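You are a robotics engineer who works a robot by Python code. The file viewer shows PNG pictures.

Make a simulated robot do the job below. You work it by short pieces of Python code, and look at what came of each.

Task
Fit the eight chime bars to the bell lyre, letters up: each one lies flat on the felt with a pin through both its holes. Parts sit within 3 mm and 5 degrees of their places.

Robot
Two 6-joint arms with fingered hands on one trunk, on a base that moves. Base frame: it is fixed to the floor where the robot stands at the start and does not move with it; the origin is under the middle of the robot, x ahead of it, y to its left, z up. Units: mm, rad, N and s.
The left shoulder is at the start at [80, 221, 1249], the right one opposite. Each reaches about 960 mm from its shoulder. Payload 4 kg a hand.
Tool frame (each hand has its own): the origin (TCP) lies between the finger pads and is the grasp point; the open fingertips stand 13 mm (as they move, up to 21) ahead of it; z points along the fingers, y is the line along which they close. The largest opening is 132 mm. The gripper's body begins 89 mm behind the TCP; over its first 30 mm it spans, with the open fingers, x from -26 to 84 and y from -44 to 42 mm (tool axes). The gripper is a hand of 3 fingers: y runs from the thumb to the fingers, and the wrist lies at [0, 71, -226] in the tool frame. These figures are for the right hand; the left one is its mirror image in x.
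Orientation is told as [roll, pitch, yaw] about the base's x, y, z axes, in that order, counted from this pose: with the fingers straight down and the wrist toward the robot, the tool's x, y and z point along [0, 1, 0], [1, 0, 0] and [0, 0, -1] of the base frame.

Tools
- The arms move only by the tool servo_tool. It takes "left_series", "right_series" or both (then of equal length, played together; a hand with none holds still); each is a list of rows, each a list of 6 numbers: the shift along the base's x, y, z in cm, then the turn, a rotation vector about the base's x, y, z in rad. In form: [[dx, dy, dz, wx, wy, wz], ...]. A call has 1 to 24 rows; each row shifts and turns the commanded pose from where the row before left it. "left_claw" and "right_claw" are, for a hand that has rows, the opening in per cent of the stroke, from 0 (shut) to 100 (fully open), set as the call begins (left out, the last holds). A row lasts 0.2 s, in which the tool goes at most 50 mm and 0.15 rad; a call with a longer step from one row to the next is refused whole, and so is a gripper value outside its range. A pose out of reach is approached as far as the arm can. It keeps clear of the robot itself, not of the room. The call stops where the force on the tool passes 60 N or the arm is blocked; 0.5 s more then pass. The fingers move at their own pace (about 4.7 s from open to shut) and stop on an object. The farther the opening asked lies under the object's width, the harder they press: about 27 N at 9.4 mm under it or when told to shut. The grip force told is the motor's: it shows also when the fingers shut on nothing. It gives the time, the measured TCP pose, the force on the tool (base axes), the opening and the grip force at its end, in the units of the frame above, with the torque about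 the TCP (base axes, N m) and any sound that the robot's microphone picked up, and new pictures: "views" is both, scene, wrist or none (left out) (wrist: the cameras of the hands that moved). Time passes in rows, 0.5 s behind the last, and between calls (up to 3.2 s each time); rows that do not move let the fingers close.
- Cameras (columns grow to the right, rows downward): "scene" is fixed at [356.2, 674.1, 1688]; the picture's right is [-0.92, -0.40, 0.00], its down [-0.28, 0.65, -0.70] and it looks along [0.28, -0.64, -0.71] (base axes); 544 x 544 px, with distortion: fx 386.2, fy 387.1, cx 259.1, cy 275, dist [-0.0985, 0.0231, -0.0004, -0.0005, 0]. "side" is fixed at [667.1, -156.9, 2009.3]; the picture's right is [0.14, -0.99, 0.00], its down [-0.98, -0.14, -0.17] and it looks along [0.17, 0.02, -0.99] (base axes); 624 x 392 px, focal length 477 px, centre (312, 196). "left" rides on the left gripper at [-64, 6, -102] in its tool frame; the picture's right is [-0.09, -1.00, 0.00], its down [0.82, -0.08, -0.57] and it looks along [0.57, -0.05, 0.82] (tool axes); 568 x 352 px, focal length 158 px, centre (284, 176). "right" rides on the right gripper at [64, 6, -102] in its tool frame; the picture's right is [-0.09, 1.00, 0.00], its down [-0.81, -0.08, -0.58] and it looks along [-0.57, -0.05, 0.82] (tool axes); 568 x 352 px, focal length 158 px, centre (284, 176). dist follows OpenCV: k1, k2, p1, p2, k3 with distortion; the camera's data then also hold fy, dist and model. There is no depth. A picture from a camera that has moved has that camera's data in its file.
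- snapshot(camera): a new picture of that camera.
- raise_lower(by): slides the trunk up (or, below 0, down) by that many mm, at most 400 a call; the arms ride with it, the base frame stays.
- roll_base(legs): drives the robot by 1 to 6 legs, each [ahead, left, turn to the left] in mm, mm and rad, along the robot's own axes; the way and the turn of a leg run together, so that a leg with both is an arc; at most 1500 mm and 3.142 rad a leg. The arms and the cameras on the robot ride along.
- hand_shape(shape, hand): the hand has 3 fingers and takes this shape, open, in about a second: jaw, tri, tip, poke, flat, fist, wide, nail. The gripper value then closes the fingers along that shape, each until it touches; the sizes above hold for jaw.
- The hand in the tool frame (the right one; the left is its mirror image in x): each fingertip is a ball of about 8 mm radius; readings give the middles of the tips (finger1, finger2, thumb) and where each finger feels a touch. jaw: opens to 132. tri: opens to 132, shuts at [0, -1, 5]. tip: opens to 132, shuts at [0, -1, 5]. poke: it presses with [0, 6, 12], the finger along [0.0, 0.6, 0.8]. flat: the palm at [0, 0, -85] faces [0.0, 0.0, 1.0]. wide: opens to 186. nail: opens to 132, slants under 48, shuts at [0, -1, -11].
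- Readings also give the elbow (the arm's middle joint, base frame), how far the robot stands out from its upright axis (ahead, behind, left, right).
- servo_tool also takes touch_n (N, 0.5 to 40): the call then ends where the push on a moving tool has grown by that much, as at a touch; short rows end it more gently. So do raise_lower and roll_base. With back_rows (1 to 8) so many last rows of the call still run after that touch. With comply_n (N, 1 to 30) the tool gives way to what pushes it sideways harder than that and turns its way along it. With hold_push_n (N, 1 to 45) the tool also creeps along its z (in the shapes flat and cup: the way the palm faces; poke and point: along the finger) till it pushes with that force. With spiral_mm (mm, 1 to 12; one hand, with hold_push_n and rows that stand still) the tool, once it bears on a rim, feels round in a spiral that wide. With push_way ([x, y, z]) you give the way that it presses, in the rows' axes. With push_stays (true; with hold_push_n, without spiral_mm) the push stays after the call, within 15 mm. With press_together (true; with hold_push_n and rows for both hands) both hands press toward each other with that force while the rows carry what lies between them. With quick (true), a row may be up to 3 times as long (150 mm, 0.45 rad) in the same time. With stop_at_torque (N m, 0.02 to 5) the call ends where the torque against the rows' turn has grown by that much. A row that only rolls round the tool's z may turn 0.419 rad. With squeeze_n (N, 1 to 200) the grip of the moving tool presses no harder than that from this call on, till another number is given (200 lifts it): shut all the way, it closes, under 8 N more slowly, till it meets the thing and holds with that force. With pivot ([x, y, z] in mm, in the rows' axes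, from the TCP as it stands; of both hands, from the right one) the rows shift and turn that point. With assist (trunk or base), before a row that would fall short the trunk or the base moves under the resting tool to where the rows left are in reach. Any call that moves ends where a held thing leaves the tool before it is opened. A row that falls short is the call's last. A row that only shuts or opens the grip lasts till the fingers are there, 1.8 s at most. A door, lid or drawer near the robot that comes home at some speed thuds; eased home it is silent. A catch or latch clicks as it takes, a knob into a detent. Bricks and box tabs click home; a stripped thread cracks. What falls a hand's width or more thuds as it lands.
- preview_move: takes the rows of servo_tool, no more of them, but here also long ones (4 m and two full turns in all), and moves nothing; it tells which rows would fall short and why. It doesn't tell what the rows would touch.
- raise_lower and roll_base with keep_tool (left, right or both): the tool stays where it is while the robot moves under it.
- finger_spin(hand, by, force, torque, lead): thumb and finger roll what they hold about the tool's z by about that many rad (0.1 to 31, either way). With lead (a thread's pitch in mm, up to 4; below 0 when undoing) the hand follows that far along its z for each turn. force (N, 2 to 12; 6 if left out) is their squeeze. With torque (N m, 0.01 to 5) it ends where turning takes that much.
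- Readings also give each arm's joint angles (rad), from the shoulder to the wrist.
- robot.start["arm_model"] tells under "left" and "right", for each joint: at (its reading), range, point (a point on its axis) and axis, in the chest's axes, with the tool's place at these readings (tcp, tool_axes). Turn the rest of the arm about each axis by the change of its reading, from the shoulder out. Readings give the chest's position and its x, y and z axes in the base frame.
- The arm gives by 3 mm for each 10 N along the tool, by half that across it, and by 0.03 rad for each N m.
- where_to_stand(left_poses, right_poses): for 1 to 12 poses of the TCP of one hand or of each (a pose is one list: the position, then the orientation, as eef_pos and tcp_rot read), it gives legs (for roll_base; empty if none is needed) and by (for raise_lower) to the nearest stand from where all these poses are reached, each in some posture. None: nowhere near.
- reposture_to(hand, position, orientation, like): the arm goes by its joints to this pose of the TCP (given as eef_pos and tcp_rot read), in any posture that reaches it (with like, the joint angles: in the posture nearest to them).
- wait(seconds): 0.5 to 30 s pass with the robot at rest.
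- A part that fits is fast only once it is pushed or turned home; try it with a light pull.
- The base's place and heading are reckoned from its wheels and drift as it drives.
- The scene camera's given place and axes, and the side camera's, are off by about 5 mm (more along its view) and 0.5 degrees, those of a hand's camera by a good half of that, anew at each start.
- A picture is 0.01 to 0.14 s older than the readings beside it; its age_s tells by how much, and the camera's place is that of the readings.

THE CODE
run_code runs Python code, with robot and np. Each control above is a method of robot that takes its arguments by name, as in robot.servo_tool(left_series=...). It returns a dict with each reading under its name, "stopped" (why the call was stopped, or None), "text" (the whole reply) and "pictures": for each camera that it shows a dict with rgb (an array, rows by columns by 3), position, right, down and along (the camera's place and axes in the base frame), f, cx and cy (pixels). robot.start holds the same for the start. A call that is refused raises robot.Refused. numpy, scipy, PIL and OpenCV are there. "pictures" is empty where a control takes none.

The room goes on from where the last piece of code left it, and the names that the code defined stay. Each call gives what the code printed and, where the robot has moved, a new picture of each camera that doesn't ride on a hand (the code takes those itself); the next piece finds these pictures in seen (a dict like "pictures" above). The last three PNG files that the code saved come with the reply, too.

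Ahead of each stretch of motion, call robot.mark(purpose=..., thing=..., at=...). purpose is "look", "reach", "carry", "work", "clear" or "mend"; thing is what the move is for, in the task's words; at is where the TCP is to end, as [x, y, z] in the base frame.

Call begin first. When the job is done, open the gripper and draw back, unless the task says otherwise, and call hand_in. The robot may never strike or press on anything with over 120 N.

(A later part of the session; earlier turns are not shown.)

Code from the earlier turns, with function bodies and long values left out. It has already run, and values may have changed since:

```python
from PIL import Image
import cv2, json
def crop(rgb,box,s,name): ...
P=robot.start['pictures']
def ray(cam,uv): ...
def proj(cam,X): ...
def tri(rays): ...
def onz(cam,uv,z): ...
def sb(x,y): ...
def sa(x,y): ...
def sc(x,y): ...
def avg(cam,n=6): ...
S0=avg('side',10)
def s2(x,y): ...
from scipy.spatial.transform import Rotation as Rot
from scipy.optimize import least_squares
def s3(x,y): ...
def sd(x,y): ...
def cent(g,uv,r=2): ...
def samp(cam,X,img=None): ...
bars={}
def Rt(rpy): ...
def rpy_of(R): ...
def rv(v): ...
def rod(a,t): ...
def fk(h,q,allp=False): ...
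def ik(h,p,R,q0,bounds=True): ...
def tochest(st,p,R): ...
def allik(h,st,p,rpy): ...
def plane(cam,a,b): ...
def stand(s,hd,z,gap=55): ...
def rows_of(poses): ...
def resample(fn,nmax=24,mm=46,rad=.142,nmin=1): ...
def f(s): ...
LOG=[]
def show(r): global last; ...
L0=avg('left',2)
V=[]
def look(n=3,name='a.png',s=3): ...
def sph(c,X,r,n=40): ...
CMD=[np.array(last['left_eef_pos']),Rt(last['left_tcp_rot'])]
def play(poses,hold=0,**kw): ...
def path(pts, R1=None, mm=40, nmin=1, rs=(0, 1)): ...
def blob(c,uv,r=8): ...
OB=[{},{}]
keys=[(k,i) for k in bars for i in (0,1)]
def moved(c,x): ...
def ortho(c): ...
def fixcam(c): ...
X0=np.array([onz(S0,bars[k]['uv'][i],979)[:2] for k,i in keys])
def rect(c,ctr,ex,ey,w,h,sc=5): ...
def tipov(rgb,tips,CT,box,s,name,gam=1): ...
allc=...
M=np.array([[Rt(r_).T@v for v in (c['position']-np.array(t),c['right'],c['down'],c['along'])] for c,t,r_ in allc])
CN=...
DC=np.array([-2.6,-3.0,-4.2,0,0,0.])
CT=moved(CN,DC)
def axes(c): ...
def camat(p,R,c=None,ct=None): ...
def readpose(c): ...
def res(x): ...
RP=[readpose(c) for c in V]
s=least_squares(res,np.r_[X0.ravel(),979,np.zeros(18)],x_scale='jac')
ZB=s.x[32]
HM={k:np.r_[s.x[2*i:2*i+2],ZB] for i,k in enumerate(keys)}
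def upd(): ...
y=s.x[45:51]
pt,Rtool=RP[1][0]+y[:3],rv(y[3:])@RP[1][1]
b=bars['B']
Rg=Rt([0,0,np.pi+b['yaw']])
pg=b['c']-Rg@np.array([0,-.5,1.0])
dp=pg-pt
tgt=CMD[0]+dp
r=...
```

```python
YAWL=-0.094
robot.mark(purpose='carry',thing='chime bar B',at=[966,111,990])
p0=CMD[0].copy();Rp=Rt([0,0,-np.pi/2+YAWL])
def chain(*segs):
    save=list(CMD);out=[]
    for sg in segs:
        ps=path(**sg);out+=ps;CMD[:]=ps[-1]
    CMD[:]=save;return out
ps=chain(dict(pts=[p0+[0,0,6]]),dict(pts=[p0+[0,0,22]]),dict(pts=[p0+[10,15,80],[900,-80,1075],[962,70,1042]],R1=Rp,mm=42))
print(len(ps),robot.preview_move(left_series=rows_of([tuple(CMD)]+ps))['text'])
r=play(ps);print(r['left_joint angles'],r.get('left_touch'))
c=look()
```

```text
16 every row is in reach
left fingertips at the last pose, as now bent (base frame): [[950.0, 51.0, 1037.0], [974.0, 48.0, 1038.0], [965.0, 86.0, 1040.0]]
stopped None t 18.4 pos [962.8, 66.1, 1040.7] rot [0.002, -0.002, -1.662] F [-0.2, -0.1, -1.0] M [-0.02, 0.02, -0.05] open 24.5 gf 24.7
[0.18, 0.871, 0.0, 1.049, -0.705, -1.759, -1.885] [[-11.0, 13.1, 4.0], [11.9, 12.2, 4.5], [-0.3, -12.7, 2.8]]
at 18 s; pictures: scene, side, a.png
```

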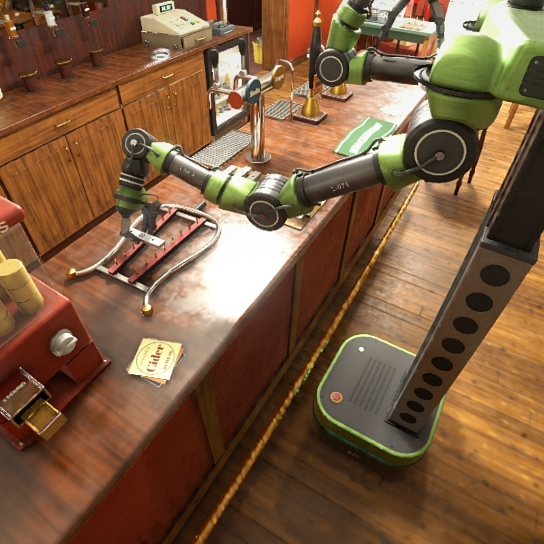

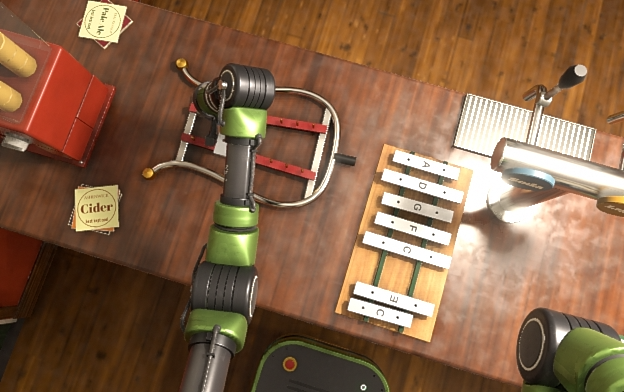

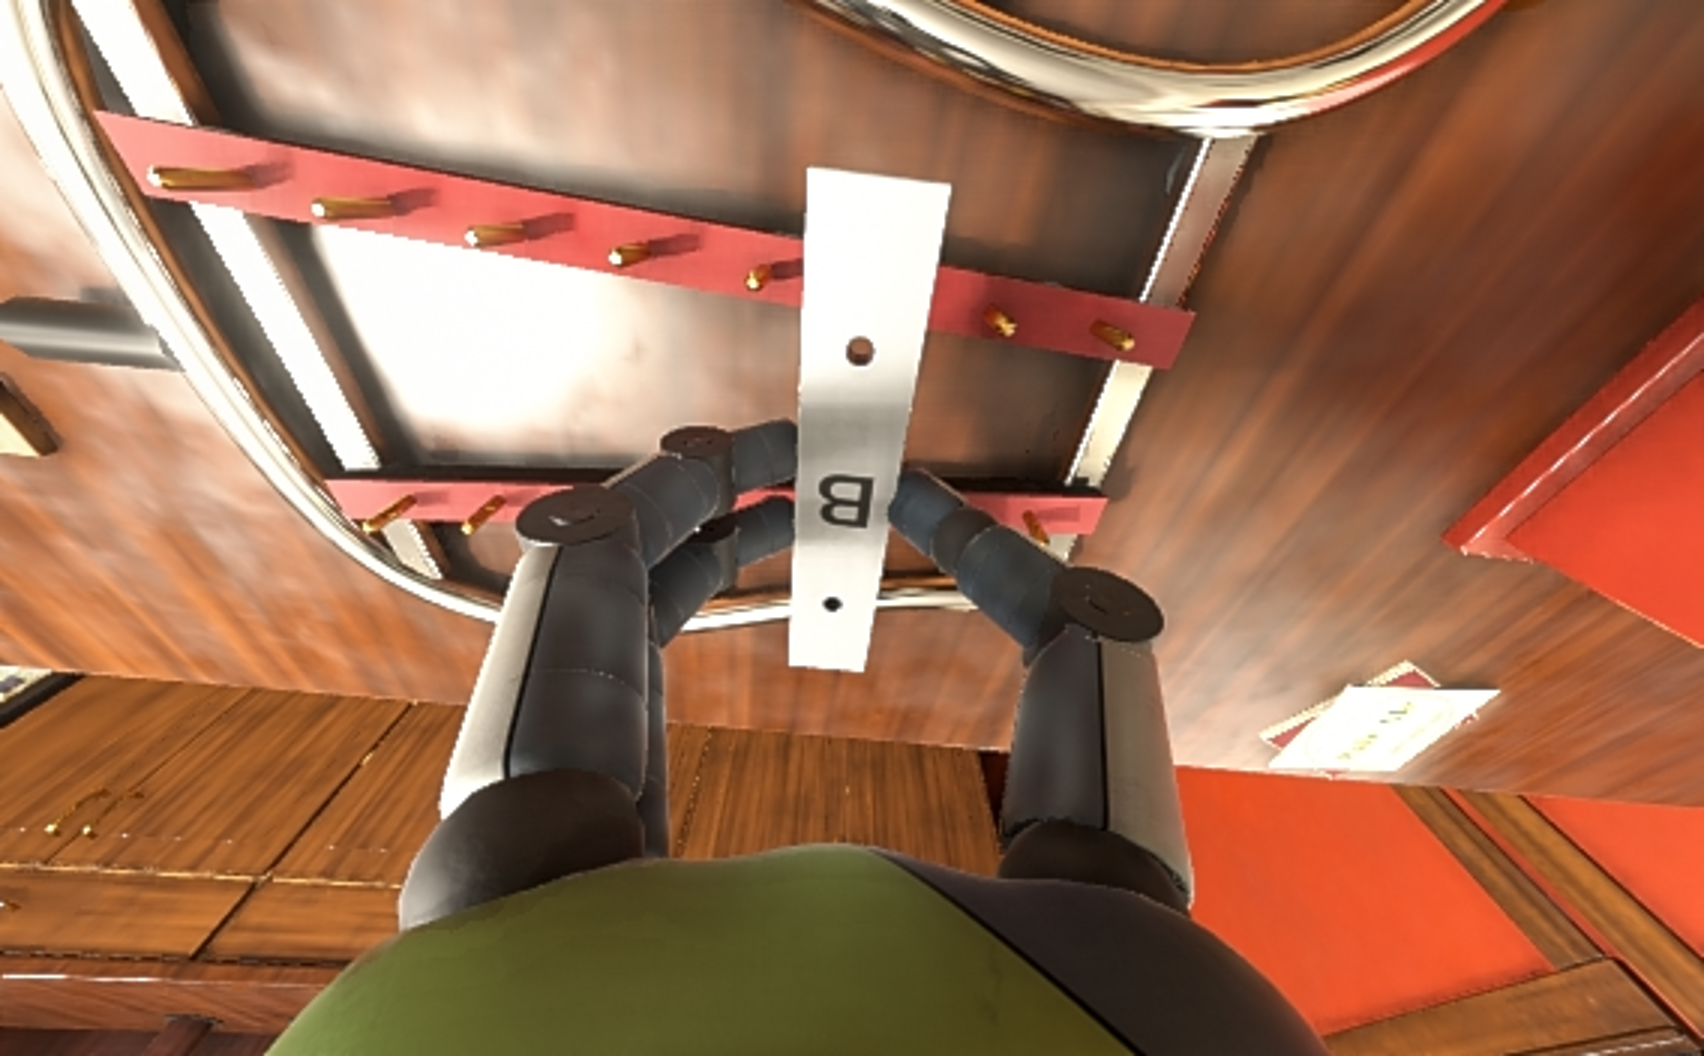

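```python
c=V[-1]
crop(c['rgb'],(20,25,170,95),10,'a.png');crop(c['rgb'],(190,65,410,135),8,'b.png')
im=Image.new('RGB',(1600,500));I=Image.fromarray(c['rgb'])
im.paste(I.crop((100,145,190,195)).resize((900,500),Image.BICUBIC),(0,0));im.paste(I.crop((315,145,385,195)).resize((700,500),Image.BICUBIC),(900,0));im.save('c.png')
```

```text
at 18 s; pictures: a.png, b.png, c.png
```

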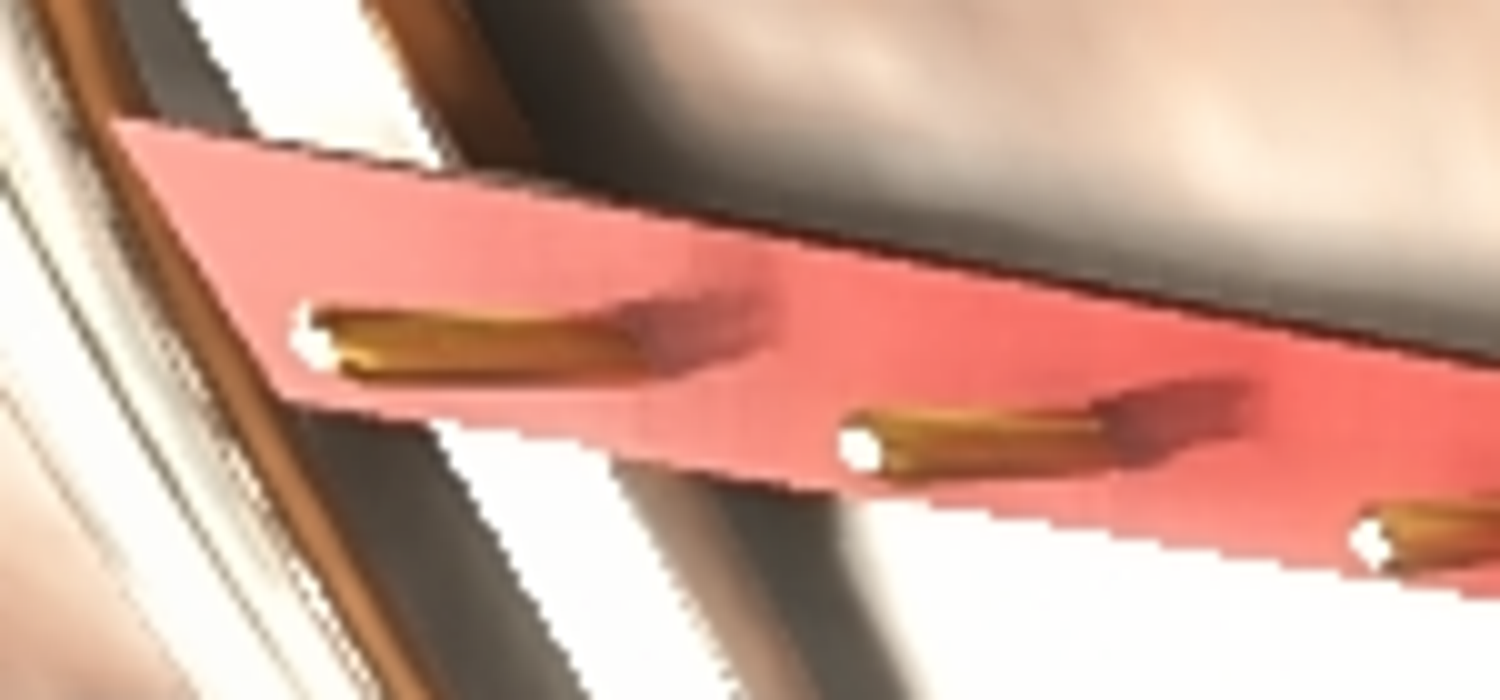

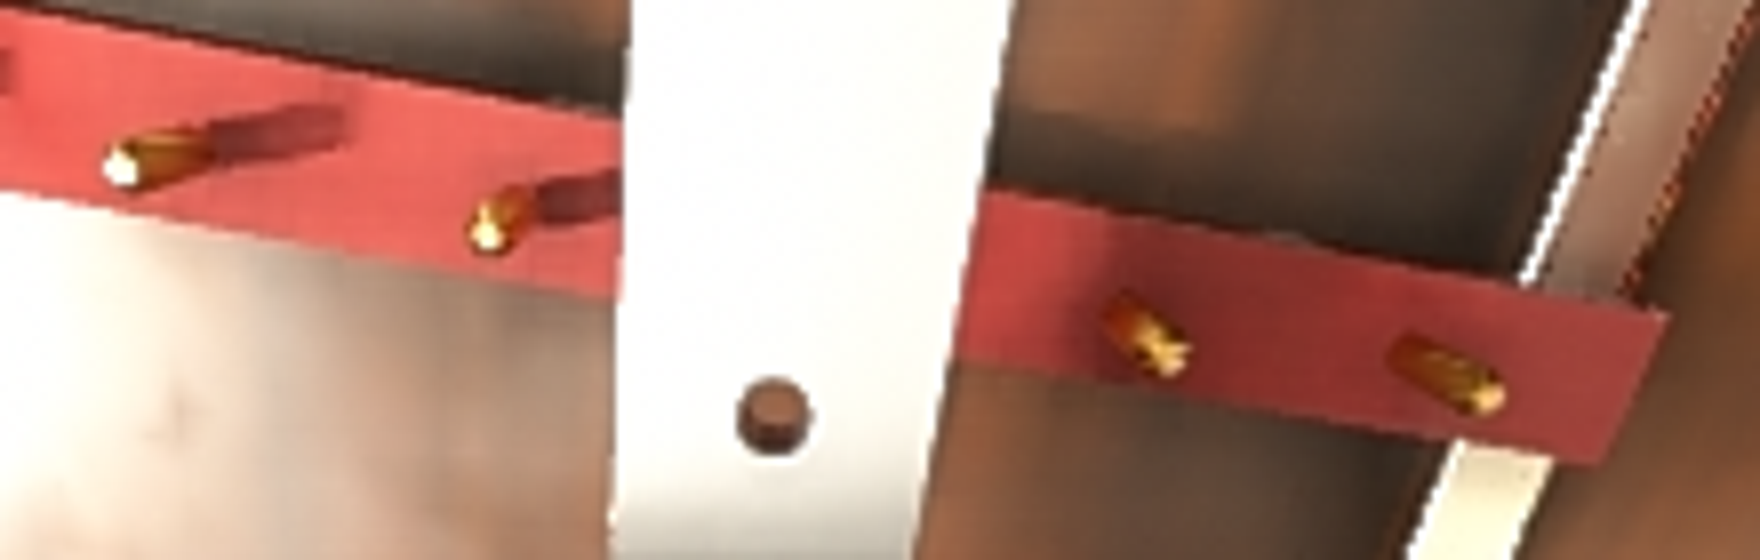

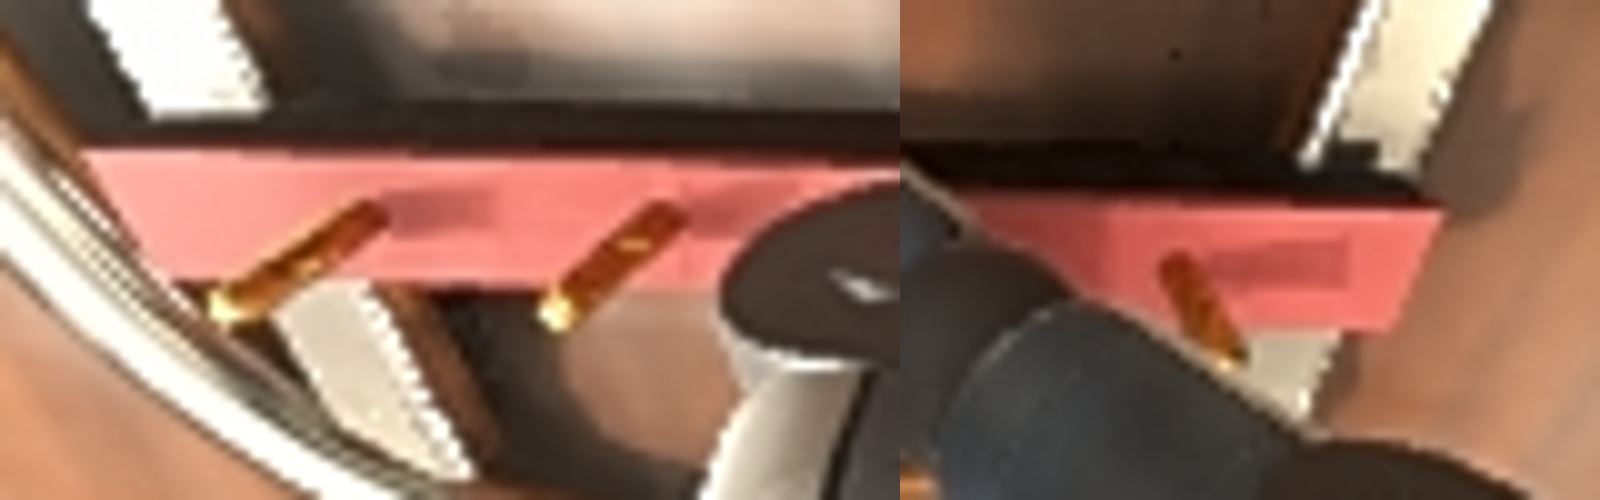

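```python
def cp(x0,y0,s): return lambda x,y:(x0+x/s-.5,y0+y/s-.5)
a_,b_,c_,d_=cp(20,25,10),cp(190,65,8),cp(100,145,10),cp(225,145,10)
# key: (kind, index, side)  side -1 near, +1 far
LO={len(V)-1:{('t',0,-1):a_(316,338),('b',0,-1):a_(620,352),('t',1,-1):a_(862,447),('b',1,-1):a_(1088,443),('t',2,-1):a_(1372,541),
('t',3,-1):b_(122,166),('b',3,-1):b_(193,147),('t',4,-1):b_(488,231),('b',4,-1):b_(517,205),('t',6,-1):b_(1170,358),('b',6,-1):b_(1126,313),('t',7,-1):b_(1488,398),('b',7,-1):b_(1410,352),
('t',0,1):c_(222,308),('b',0,1):c_(370,215),('t',1,1):c_(555,314),('b',1,1):c_(665,218),('b',7,1):d_(1178,268),
('c',0,-1):a_(108,118),('c',1,-1):a_(283,397),('c',2,-1):b_(1668,316),('c',3,-1):b_(1595,465),('c',0,1):c_(82,148),('c',2,1):d_(1448,210),('c',3,1):d_(1388,332)}}
ORD='CDEFGABc';LL=np.array([bars[k]['L'] for k in ORD]);semi=np.array([0,2,4,5,7,9,11,12]);print(LL/2**(-semi/24))
LL=(LL/2**(-semi/24)).mean()*2**(-semi/24)
def lpt(m,key):
    kind,i,sd=key;ev=np.array([np.cos(m[3]),np.sin(m[3]),0]);eu=np.array([-ev[1],ev[0],0])
    if kind=='c': u,v,h=m[6+2*i],sd*m[7+2*i],0
    else: u,v,h=(i-3.5)*m[4],sd*LL[i]/2,{'t':m[5],'b':0,'h':9}[kind]
    return m[:3]+u*eu+v*ev+[0,0,h]
m0=np.array([957,20,982,-.094,36,17,-150,62,-150,46,150,42,150,26.])
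def fitl():
    global LM,TP
    js=list(LO)
    def res(x):
        out=[]
        for n,j in enumerate(js):
            y=x[14+6*n:20+6*n];p,R=readpose(V[j]);cc=camat(p+y[:3],rv(y[3:])@R);out+=[y[:3]/1,y[3:]/.006]
            for k,uv in LO[j].items(): out.append((proj(cc,lpt(x[:14],k))-uv)/(.35 if k[0]!='b' else .6))
        return np.concatenate(out)
    s=least_squares(res,np.r_[m0,np.zeros(6*len(js))],x_scale='jac',loss='soft_l1');LM=s.x[:14];TP={}
    for n,j in enumerate(js):
        y=s.x[14+6*n:20+6*n];p,R=readpose(V[j]);TP[j]=(p+y[:3],rv(y[3:])@R);print(j,y.round(4))
    print('cost',s.cost,len(s.fun),LM.round(3))
    j=js[-1];print({k:tuple((proj(camat(*TP[j]),lpt(LM,k))-uv).round(1).tolist()) for k,uv in LO[j].items()})
fitl()
def inhand(c,k,g0=(286,116),g1=(277,201),tilt=None):
    # holes of the held bar (top face) in the tool frame, the bar taken as level at the pick
    (u0,_,o0),(u1,_,o1)=blob(c,g0,8),blob(c,g1,5);assert o0 and o1
    nrm=np.array([0,0,1.]) if tilt is None else tilt
    (o,d0),(_,d1)=ray(CT,u0),ray(CT,u1);d0=d0/(d0@nrm);d1=d1/(d1@nrm);t=LL[ORD.index(k)]/np.linalg.norm(d0-d1)
    return o+t*d0,o+t*d1
for j in (2,3,4): print(j,np.round(inhand(V[j],'B'),2))
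def boardpose(c,skip=()):
    p,R=readpose(c);R=rv([-.004,-.0035,0])@R;cc=camat(p,R);ob={}
    for k,X in HM.items():
        if k[0] in skip: continue
        uv=proj(cc,X)
        if (X-cc['position'])@cc['along']>30 and 9<uv[0]<559 and 9<uv[1]<270:
            u,a,ok=blob(c,uv,9 if k[1]==0 else 5.5)
            J=np.array([proj(cc,X+e)-uv for e in np.eye(3)[:2]]);dd=2*np.sqrt(a/abs(np.linalg.det(J))/np.pi)
            if ok and 5<dd<7.2: ob[k]=u
    def res(y):
        cc=camat(p+y[:3],rv(y[3:])@R);return np.concatenate([y[:3]/1.5,y[3:]/.004]+[(proj(cc,HM[k])-u)/.2 for k,u in ob.items()])
    s=least_squares(res,np.zeros(6),x_scale='jac',loss='soft_l1');y=s.x
    print('boardpose',y.round(4),{k[0]+str(k[1]):tuple((e*.2).round(1).tolist()) for k,e in zip(ob,s.fun[6:].reshape(-1,2))})
    return p+y[:3],rv(y[3:])@R,ob
for j in (2,3):
    p,R,ob=boardpose(V[j],'B');print(p,rpy_of(R),R.T@[0,0,-1])
```

```text
[104.61270334 104.37610557 104.45852345 104.42642984 104.38402725 104.62973817 104.36537656 104.46949133]
4 [-0.     -0.     -0.      0.001   0.0003 -0.    ]
cost 137.42887234792252 56 [ 955.976   20.296  982.167   -0.094   36.019   21.185 -161.683   57.973 -156.977   45.805  159.993   36.019  151.77    32.971]
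{('t', 0, -1): (0.1, 0.0), ('b', 0, -1): (0.1, -0.6), ('t', 1, -1): (-0.1, -0.4), ('b', 1, -1): (0.0, -0.5), ('t', 2, -1): (0.0, -0.2), ('t', 3, -1): (-0.1, 0.2), ('b', 3, -1): (0.7, 0.0), ('t', 4, -1): (0.0, 0.4), ('b', 4, -1): (0.4, 0.2), ('t', 6, -1): (-0.1, -0.4), ('b', 6, -1): (-0.5, 0.2), ('t', 7, -1): (0.2, 0.0), ('b', 7, -1): (-0.3, 0.3), ('t', 0, 1): (0.1, 0.0), ('b', 0, 1): (-0.1, -0.6), ('t', 1, 1): (-0.4, -0.2), ('b', 1, 1): (0.2, -0.6), ('b', 7, 1): (0.1, 0.1), ('c', 0, -1): (-0.3, 8.8), ('c', 1, -1): (-0.0, -0.0), ('c', 2, -1): (0.1, 9.2), ('c', 3, -1): (-0.1, -7.1), ('c', 0, 1): (0.3, 7.7), ('c', 2, 1): (-0.3, 7.4), ('c', 3, 1): (0.3, -7.3)}
2 [[-38.49  -1.19   2.77]
 [ 37.54  -1.04   2.77]]
3 [[-38.53  -0.27   0.43]
 [ 37.5    0.52   0.43]]
4 [[-38.64  -0.85   0.69]
 [ 37.38   0.1    0.69]]
boardpose [ 0.3084 -1.3163 -0.6803  0.0003  0.001   0.0006] {'A1': (-0.1, 0.1), 'D1': (0.0, -0.0), 'G0': (0.1, -0.1), 'G1': (-0.0, 0.1), 'F0': (0.1, -0.1), 'C0': (-0.1, -0.0), 'C1': (-0.1, 0.0), 'E0': (0.2, 0.2), 'c0': (-0.1, -0.0)}
[ 700.72539552 -335.52764994  989.8699046 ] [0.00414541 0.00123449 2.98381938] [-0.00414539  0.00123449  0.99999065]
boardpose [ 0.0966 -0.4268 -0.0417 -0.0016  0.0007  0.0016] {'A1': (-0.0, -0.0), 'D1': (0.0, -0.0), 'G0': (0.0, -0.0), 'G1': (0.0, -0.0), 'F0': (0.0, -0.0), 'C0': (-0.1, 0.0), 'C1': (-0.2, 0.1), 'E0': (0.1, 0.1), 'c0': (-0.0, -0.1)}
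[ 700.15492458 -335.56262607  988.1991035 ] [0.00316152 0.0023347  2.98347312] [-0.00316151  0.00233469  0.99999228]
at 18 s; pictures: none, as the robot has not moved
```

```python
o=LO[4];o['c',1,1]=o.pop(('c',0,1));o['c',2,1],o['c',3,1]=o['c',3,1],o['c',2,1]
fitl()
def seatpose(k,hs,R,m=None):
    # tool pose that puts the held bar's top-face holes hs over the pins, seated; only a yaw is added to R
    m=LM if m is None else m;i=ORD.index(k);A,B=lpt(m,('h',i,-1)),lpt(m,('h',i,1))
    d=R@(hs[1]-hs[0]);dy=np.arctan2(*(B-A)[1::-1])-np.arctan2(d[1],d[0]);Rn=rv([0,0,dy])@R
    return (A+B)/2-Rn@(hs[0]+hs[1])/2,Rn,dy,d[2]
hs=inhand(V[4],'B');p,R=TP[4];ps_,Rs_,dy,dz=seatpose('B',hs,R);print(p,rpy_of(R),ps_,dy,dz,CMD[0])
```

```text
4 [-0.     -0.      0.      0.0021 -0.0005  0.    ]
cost 6.584534228021738 56 [ 956.011   20.431  982.421   -0.092   35.993   20.921 -156.373   64.018 -156.112   46.214  155.451   43.891  155.445   25.771]
{('t', 0, -1): (0.1, 0.3), ('b', 0, -1): (-0.3, -0.3), ('t', 1, -1): (-0.1, -0.2), ('b', 1, -1): (-0.3, -0.3), ('t', 2, -1): (0.0, -0.0), ('t', 3, -1): (-0.1, 0.2), ('b', 3, -1): (0.5, 0.1), ('t', 4, -1): (0.0, 0.4), ('b', 4, -1): (0.3, 0.2), ('t', 6, -1): (-0.1, -0.6), ('b', 6, -1): (-0.5, 0.0), ('t', 7, -1): (0.2, -0.2), ('b', 7, -1): (-0.2, 0.1), ('t', 0, 1): (0.3, 0.3), ('b', 0, 1): (-0.1, -0.3), ('t', 1, 1): (-0.2, -0.0), ('b', 1, 1): (0.2, -0.3), ('b', 7, 1): (0.2, 0.0), ('c', 0, -1): (0.0, 0.0), ('c', 1, -1): (0.2, -0.2), ('c', 2, -1): (0.0, -0.1), ('c', 3, -1): (0.2, 0.3), ('c', 2, 1): (0.0, -0.1), ('c', 3, 1): (-0.3, 0.1), ('c', 1, 1): (-0.2, 0.0)}
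[ 962.01766178   66.5230027  1040.83245308] [ 0.00106249  0.00086114 -1.66189101] [964.89953578 109.60934689 992.11481729] 0.011384299900849909 0.0799557856493819 [ 962.   70. 1042.]
at 18 s; pictures: none, as the robot has not moved
```

```python
tgt=CMD[0]+(ps_+[0,0,25]-p)
r=play(path([tgt+[0,0,20],tgt],rv([0,0,dy])@CMD[1],mm=16))
c=look(name=None)
def overlay(c,cc,name='a.png',box=(0,0,568,260),s=3,hs=None):
    im=np.array(Image.fromarray(c['rgb']).crop(box).resize(((box[2]-box[0])*s,(box[3]-box[1])*s),Image.BICUBIC))
    def pt_(u,col): u=(u+.5-box[:2])*s-.5;cv2.circle(im,(int(round(u[0]*16)),int(round(u[1]*16))),24,col,-1,cv2.LINE_AA,4)
    for sd in(-1,1):
        for i in range(8):
            pt_(proj(cc,lpt(LM,('t',i,sd))),(0,90,255));pt_(proj(cc,lpt(LM,('b',i,sd))),(0,255,0))
        for i in range(4): pt_(proj(cc,lpt(LM,('c',i,sd))),(0,255,255))
    Image.fromarray(im).save(name)
def tiles(c,cc,ks,name='b.png',r=8,s=12,ncol=8,mark=True):
    n=2*r*s;t=(np.arange(n)-n/2+.5)/s;im=np.zeros((n*((len(ks)+ncol-1)//ncol),n*ncol,3),np.uint8)
    for j,k in enumerate(ks):
        u=proj(cc,lpt(LM,k));a,b=np.meshgrid(u[0]+t,u[1]+t)
        w=cv2.remap(c['rgb'],a.astype(np.float32),b.astype(np.float32),cv2.INTER_CUBIC)
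        if mark: cv2.circle(w,(n//2,n//2),2,(0,90,255),-1)
        if k[0]=='t':
            for hh,rr in((-2,2.4),):
                X=lpt(LM,k)+[0,0,hh]
                for a in np.linspace(0,6.28,16):
                    q=(proj(cc,X+rr*np.array([np.cos(a),np.sin(a),0]))-u)*s+n/2;cv2.circle(w,(int(q[0]),int(q[1])),1,(0,255,0),-1)
        cv2.putText(w,'%s%d%s'%(k[0],k[1],'n' if k[2]<0 else 'f'),(3,16),0,.55,(0,255,255),1);w[0]=0;w[:,0]=0
        im[j//ncol*n:(j//ncol+1)*n,j%ncol*n:(j%ncol+1)*n]=w
    Image.fromarray(im).save(name)
pe,Re=ps_+[0,0,25],Rs_
cc=camat(pe,Re);overlay(c,cc)
KS=[('t',i,-1) for i in range(8)]+[('t',i,1) for i in range(8)]+[('c',i,sd) for sd in(-1,1) for i in range(4)]
tiles(c,cc,KS);tiles(V[4],camat(*TP[4]),KS,'c.png')
```

```text
stopped None t 20.2 pos [967.0, 111.2, 1017.2] rot [0.001, -0.002, -1.654] F [0.7, 0.3, -1.2] M [0.01, -0.04, -0.02] open 24.7 gf 24.8
at 20 s; pictures: scene, side, a.png, b.png, c.png
```

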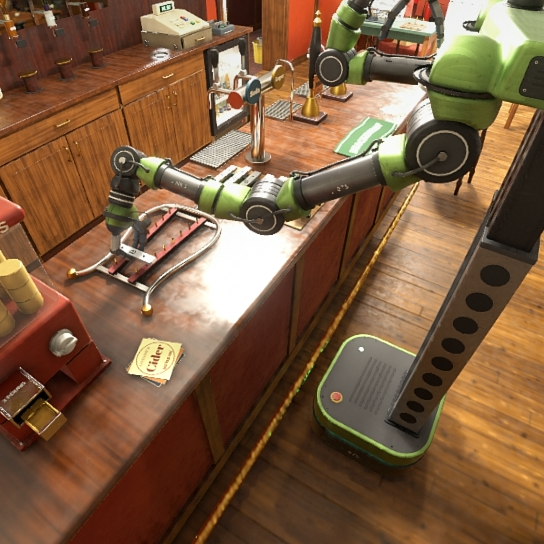

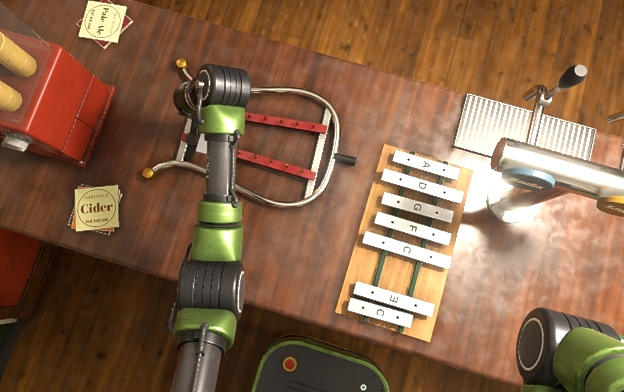

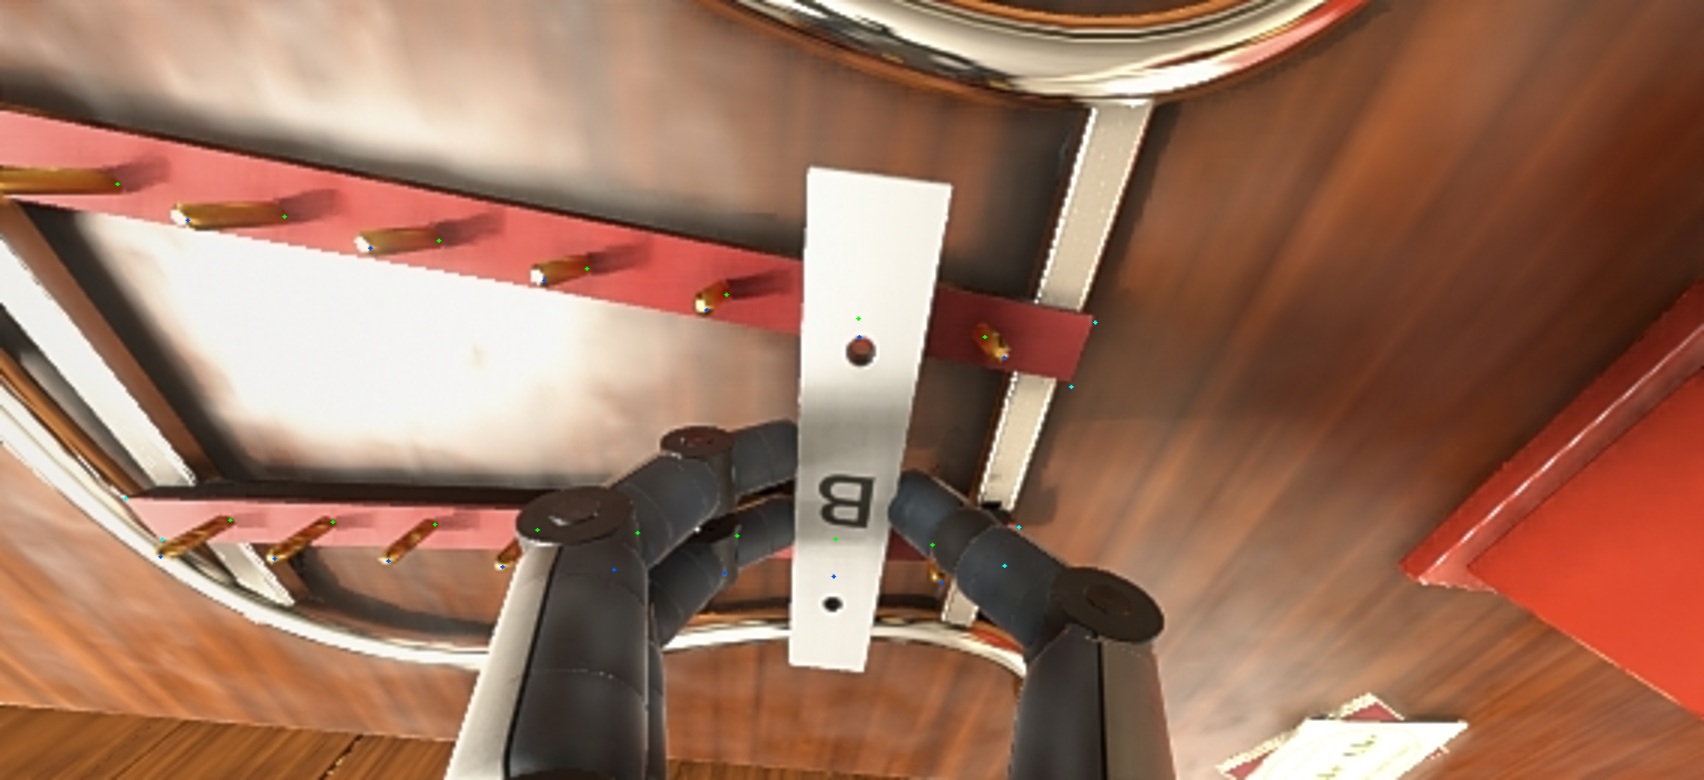

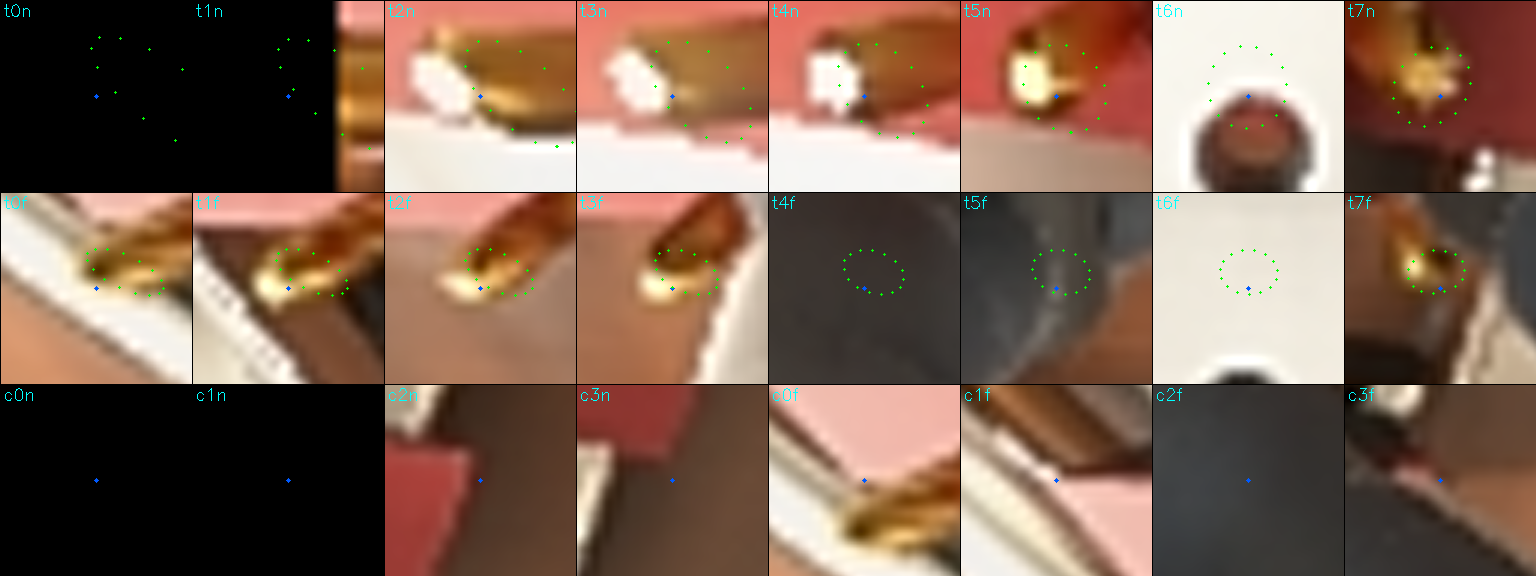

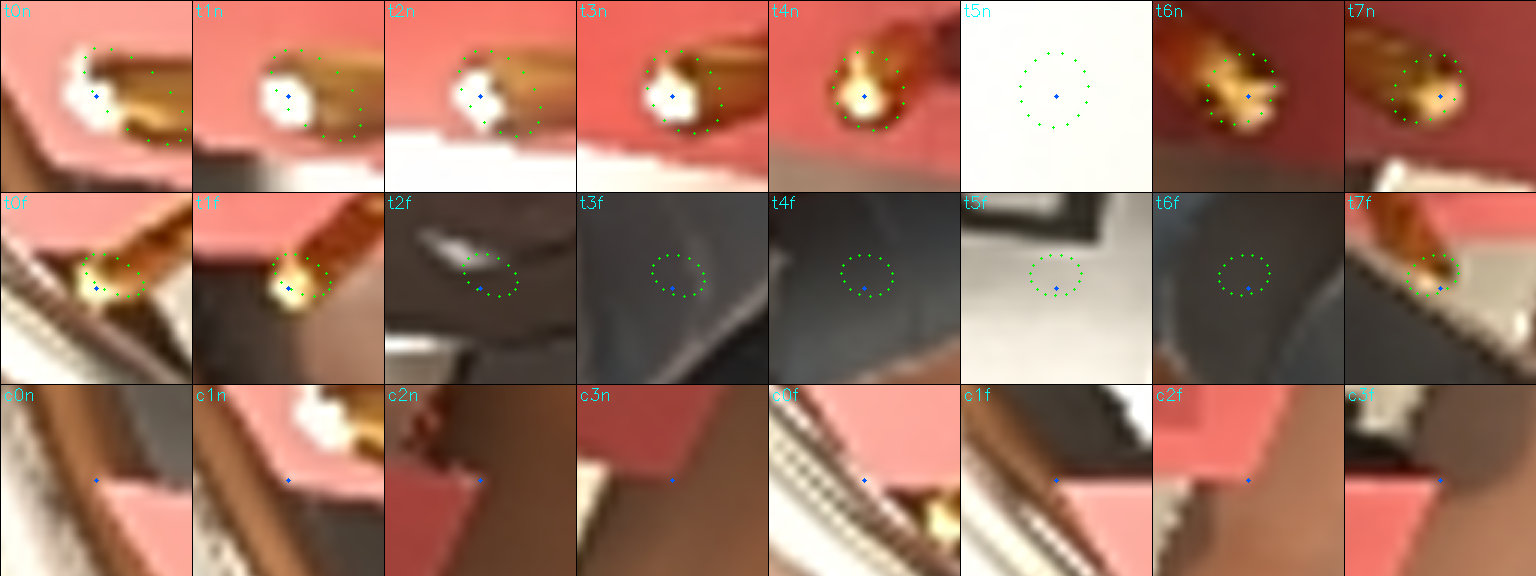

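```python
def picks(cc,pts,ks=KS,r=8,s=12,ncol=8):
    n=2*r*s;o={}
    for x,y in pts:
        k=ks[int(y//n)*ncol+int(x//n)];o[k]=proj(cc,lpt(LM,k))+(np.array([x%n,y%n])-n/2)/s
    return o
LO[5]=picks(cc,[(441,82),(638,80),(833,78),(1032,79),(1432,79),(268,287),(461,285),(657,285),(472,453),(668,459)])
fitl()
hs=inhand(V[5],'B');p,R=TP[5];ps_,Rs_,dy,dz=seatpose('B',hs,R);print(np.round(hs,2),p,rpy_of(R),ps_-p,dy,dz)
tiles(V[5],camat(p,R),KS)
```

```text
4 [ 0.1245  0.1351  0.1151  0.0019 -0.0004  0.    ]
5 [-0.1245 -0.1351 -0.1151  0.002  -0.0005 -0.0002]
cost 8.115727392930577 82 [ 956.165   20.543  982.388   -0.092   36.03    21.021 -156.605   64.056 -156.314   46.255  155.423   44.044  155.541   25.899]
{('t', 2, -1): (-0.0, 0.0), ('t', 3, -1): (-0.1, 0.0), ('t', 4, -1): (0.1, 0.1), ('t', 5, -1): (0.0, -0.1), ('t', 7, -1): (-0.1, -0.3), ('t', 1, 1): (0.1, -0.0), ('t', 2, 1): (0.1, 0.0), ('t', 3, 1): (-0.1, -0.0), ('c', 2, -1): (0.1, 0.2), ('c', 3, -1): (-0.0, 0.1)}
[[-38.6   -1.01   0.79]
 [ 37.43   0.04   0.79]] [ 966.2667785   110.66964074 1016.72018632] [-0.00007317  0.00000017 -1.65484991] [ -1.26258881  -0.96761658 -24.54205372] 0.005637882064585709 -0.005563037819000998
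at 20 s; pictures: b.png
```

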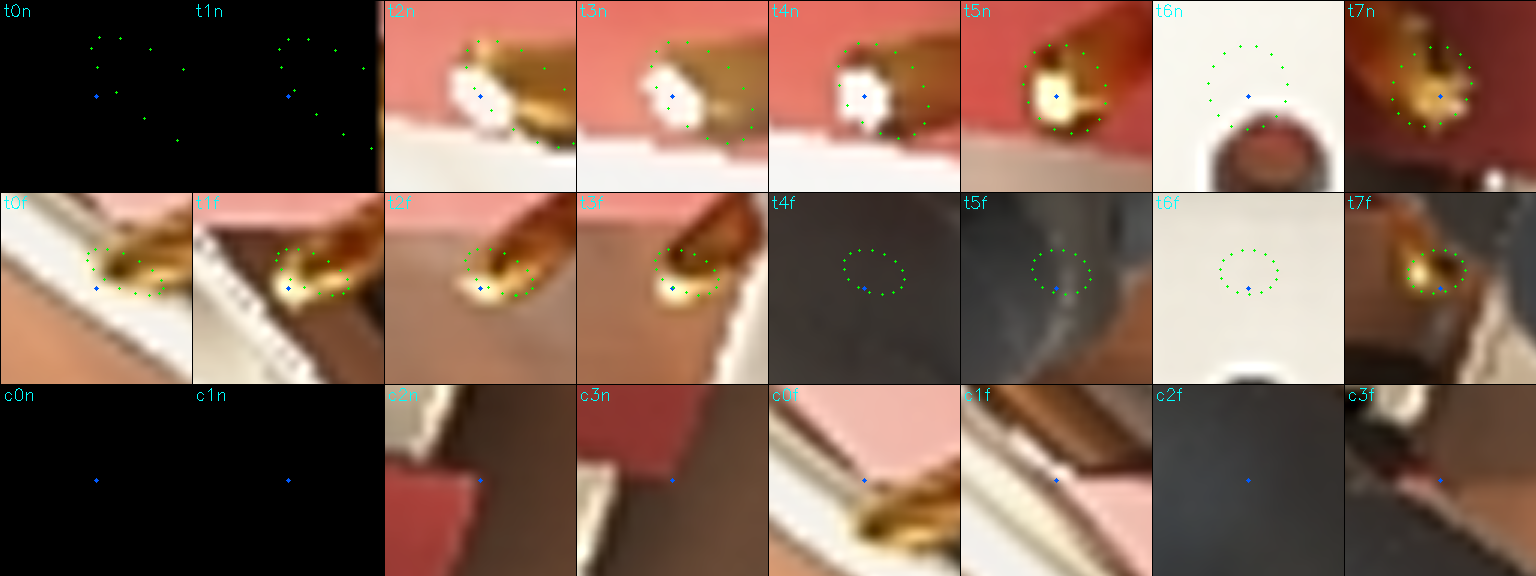

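```python
def descend(d,dy,steps,touch=4):
    p0=CMD[0].copy();Rn=rv([0,0,dy])@CMD[1];z=0;ps=[]
    for s in steps+[4]*12:
        z=min(z+s,-d[2]);ps.append((p0+[d[0],d[1],-z],Rn))
        if z>=-d[2]: break
    return play(ps,touch_n=touch)
r=descend(ps_-p+[0,0,-.3],dy,[.7,1.3,2,2,3]);print(r['text'][:300])
c=look();print(np.round(inhand(c,'B'),2) if r['stopped'] and r['left_eef_pos'][2]>1005 else '')
```

```text
stopped None t 22.5 pos [964.4, 109.5, 992.4] rot [-0.003, -0.001, -1.649] F [2.5, -1.4, 0.1] M [-0.03, -0.06, -0.03] open 24.4 gf 25.5
t: 22.5
left_eef_pos: [964.4, 109.5, 992.4]
left_tcp_rot: [-0.003, -0.001, -1.649]
left_force: [2.5, -1.4, 0.1]
left_moment: [-0.03, -0.06, -0.03]
left_opening: 24.4
left_gripper_force: 25.5
left_shape: jaw
left_fingertips: [[-11.9, 18.7, 4.3], [11.7, 17.7, 4.9], [0.4, -18.7, 2.9]]
left_touch: [[-10
at 23 s; pictures: scene, side, a.png
```

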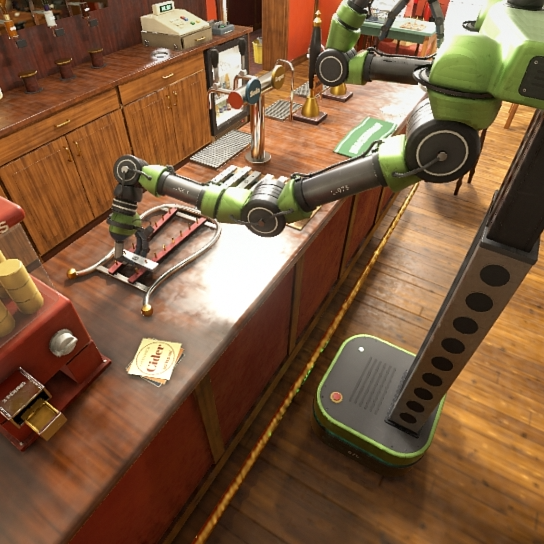

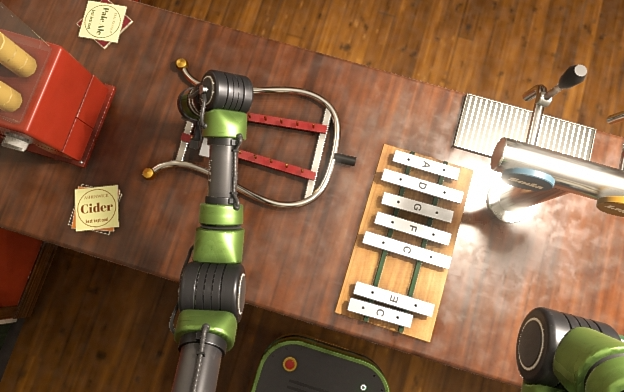

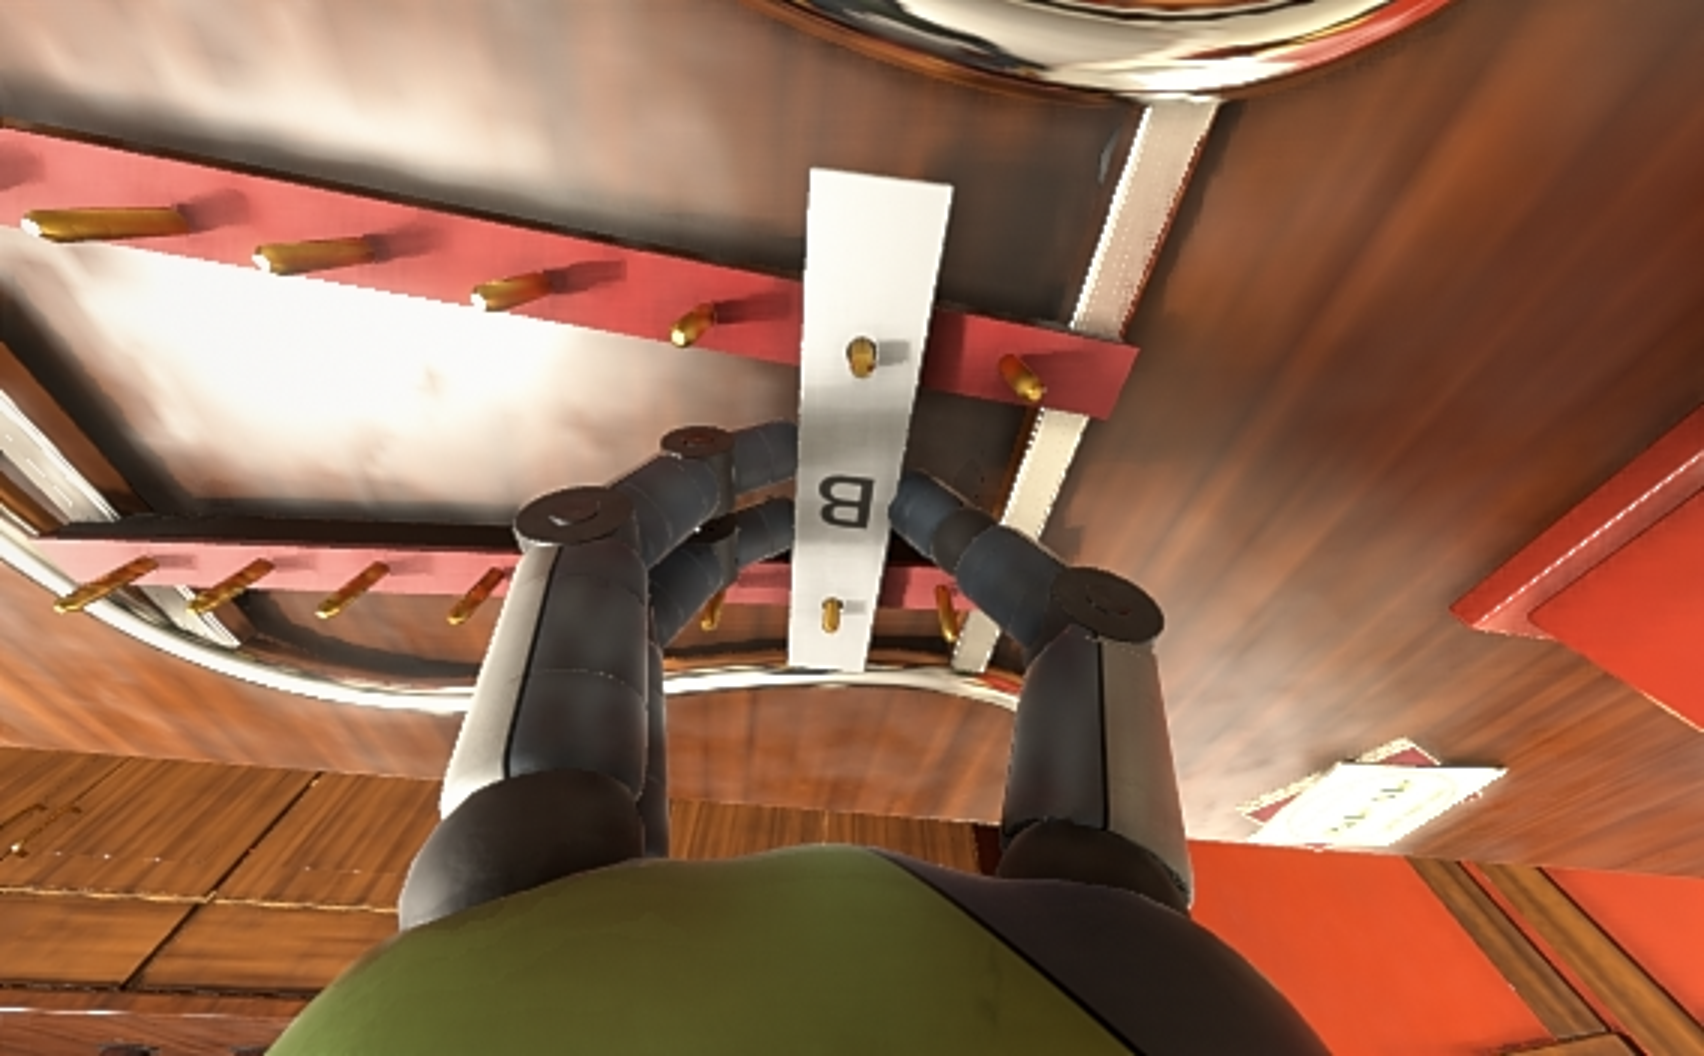

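```python
NAME={k:'chime bar '+k for k in ORD};NAME['C']='chime bar C (long)';NAME['c']='chime bar C (short)'
def release(k,claw=22):
    robot.mark(purpose='clear',thing=NAME[k],at=[float(x) for x in CMD[0]+[0,0,30]])
    return play([],hold=1,left_claw=claw)
def grasppose(k,yoff,zt=3.0):
    b=bars[k];Rg=Rt([0,0,np.pi+b['yaw']]);return b['c']-Rg@np.array([0,yoff,zt]),Rg
OFFB=np.array([-1.5,2.3,1.3])  # command minus true pose, at the board
def tobar(k,yoff,h=17):
    pg,Rg=grasppose(k,yoff);t=pg+OFFB+[0,0,h];p0=CMD[0].copy()
    robot.mark(purpose='reach',thing=NAME[k],at=[float(x) for x in pg])
    up=np.array([p0[0],p0[1],1020.])
    ps=chain(dict(pts=[up],mm=16),dict(pts=[up+[0,0,50],t+[0,0,70],t+[0,0,8]],R1=Rg,mm=44),dict(pts=[t]))
    return play(ps)
r=release('B');c=look(name='b.png')
r=tobar('C',-1.5);c=look()
p,R,ob=boardpose(c,'B');print(p,rpy_of(R),CMD[0]-p,[R.T@(onz(camat(p,R),ob['C',i],ZB)-p) for i in (0,1)])
```

```text
stopped None t 23.2 pos [963.6, 109.9, 992.8] rot [-0.001, -0.002, -1.645] F [1.2, -0.4, 0.2] M [0.0, 0.01, 0.0] open 27.6 gf 0.0
stopped None t 27.8 pos [756.0, -346.8, 1006.8] rot [-0.001, -0.001, 2.979] F [0.1, 1.5, 0.2] M [0.02, -0.03, 0.0] open 28.9 gf 0.1
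boardpose [-0.2396 -0.2682 -0.3593 -0.0009 -0.0001  0.0001] {'A0': (0.0, -0.1), 'A1': (0.1, -0.0), 'D0': (-0.0, 0.1), 'D1': (0.0, -0.1), 'G0': (0.0, 0.0), 'F0': (-0.0, 0.1), 'C0': (-0.0, -0.0), 'C1': (-0.1, 0.1), 'E0': (0.1, 0.1), 'c0': (-0.0, -0.1), 'c1': (-0.0, -0.1)}
[ 754.98575468 -346.41970805 1006.86981311] [0.00332186 0.0048417  2.97991018] [-3.62172658  2.39175419  1.79660951] [array([-52.11964579,   0.70164813,  19.32719468]), array([52.28447635,  0.61595242, 19.67442676])]
at 28 s; pictures: scene, side, b.png, a.png
```

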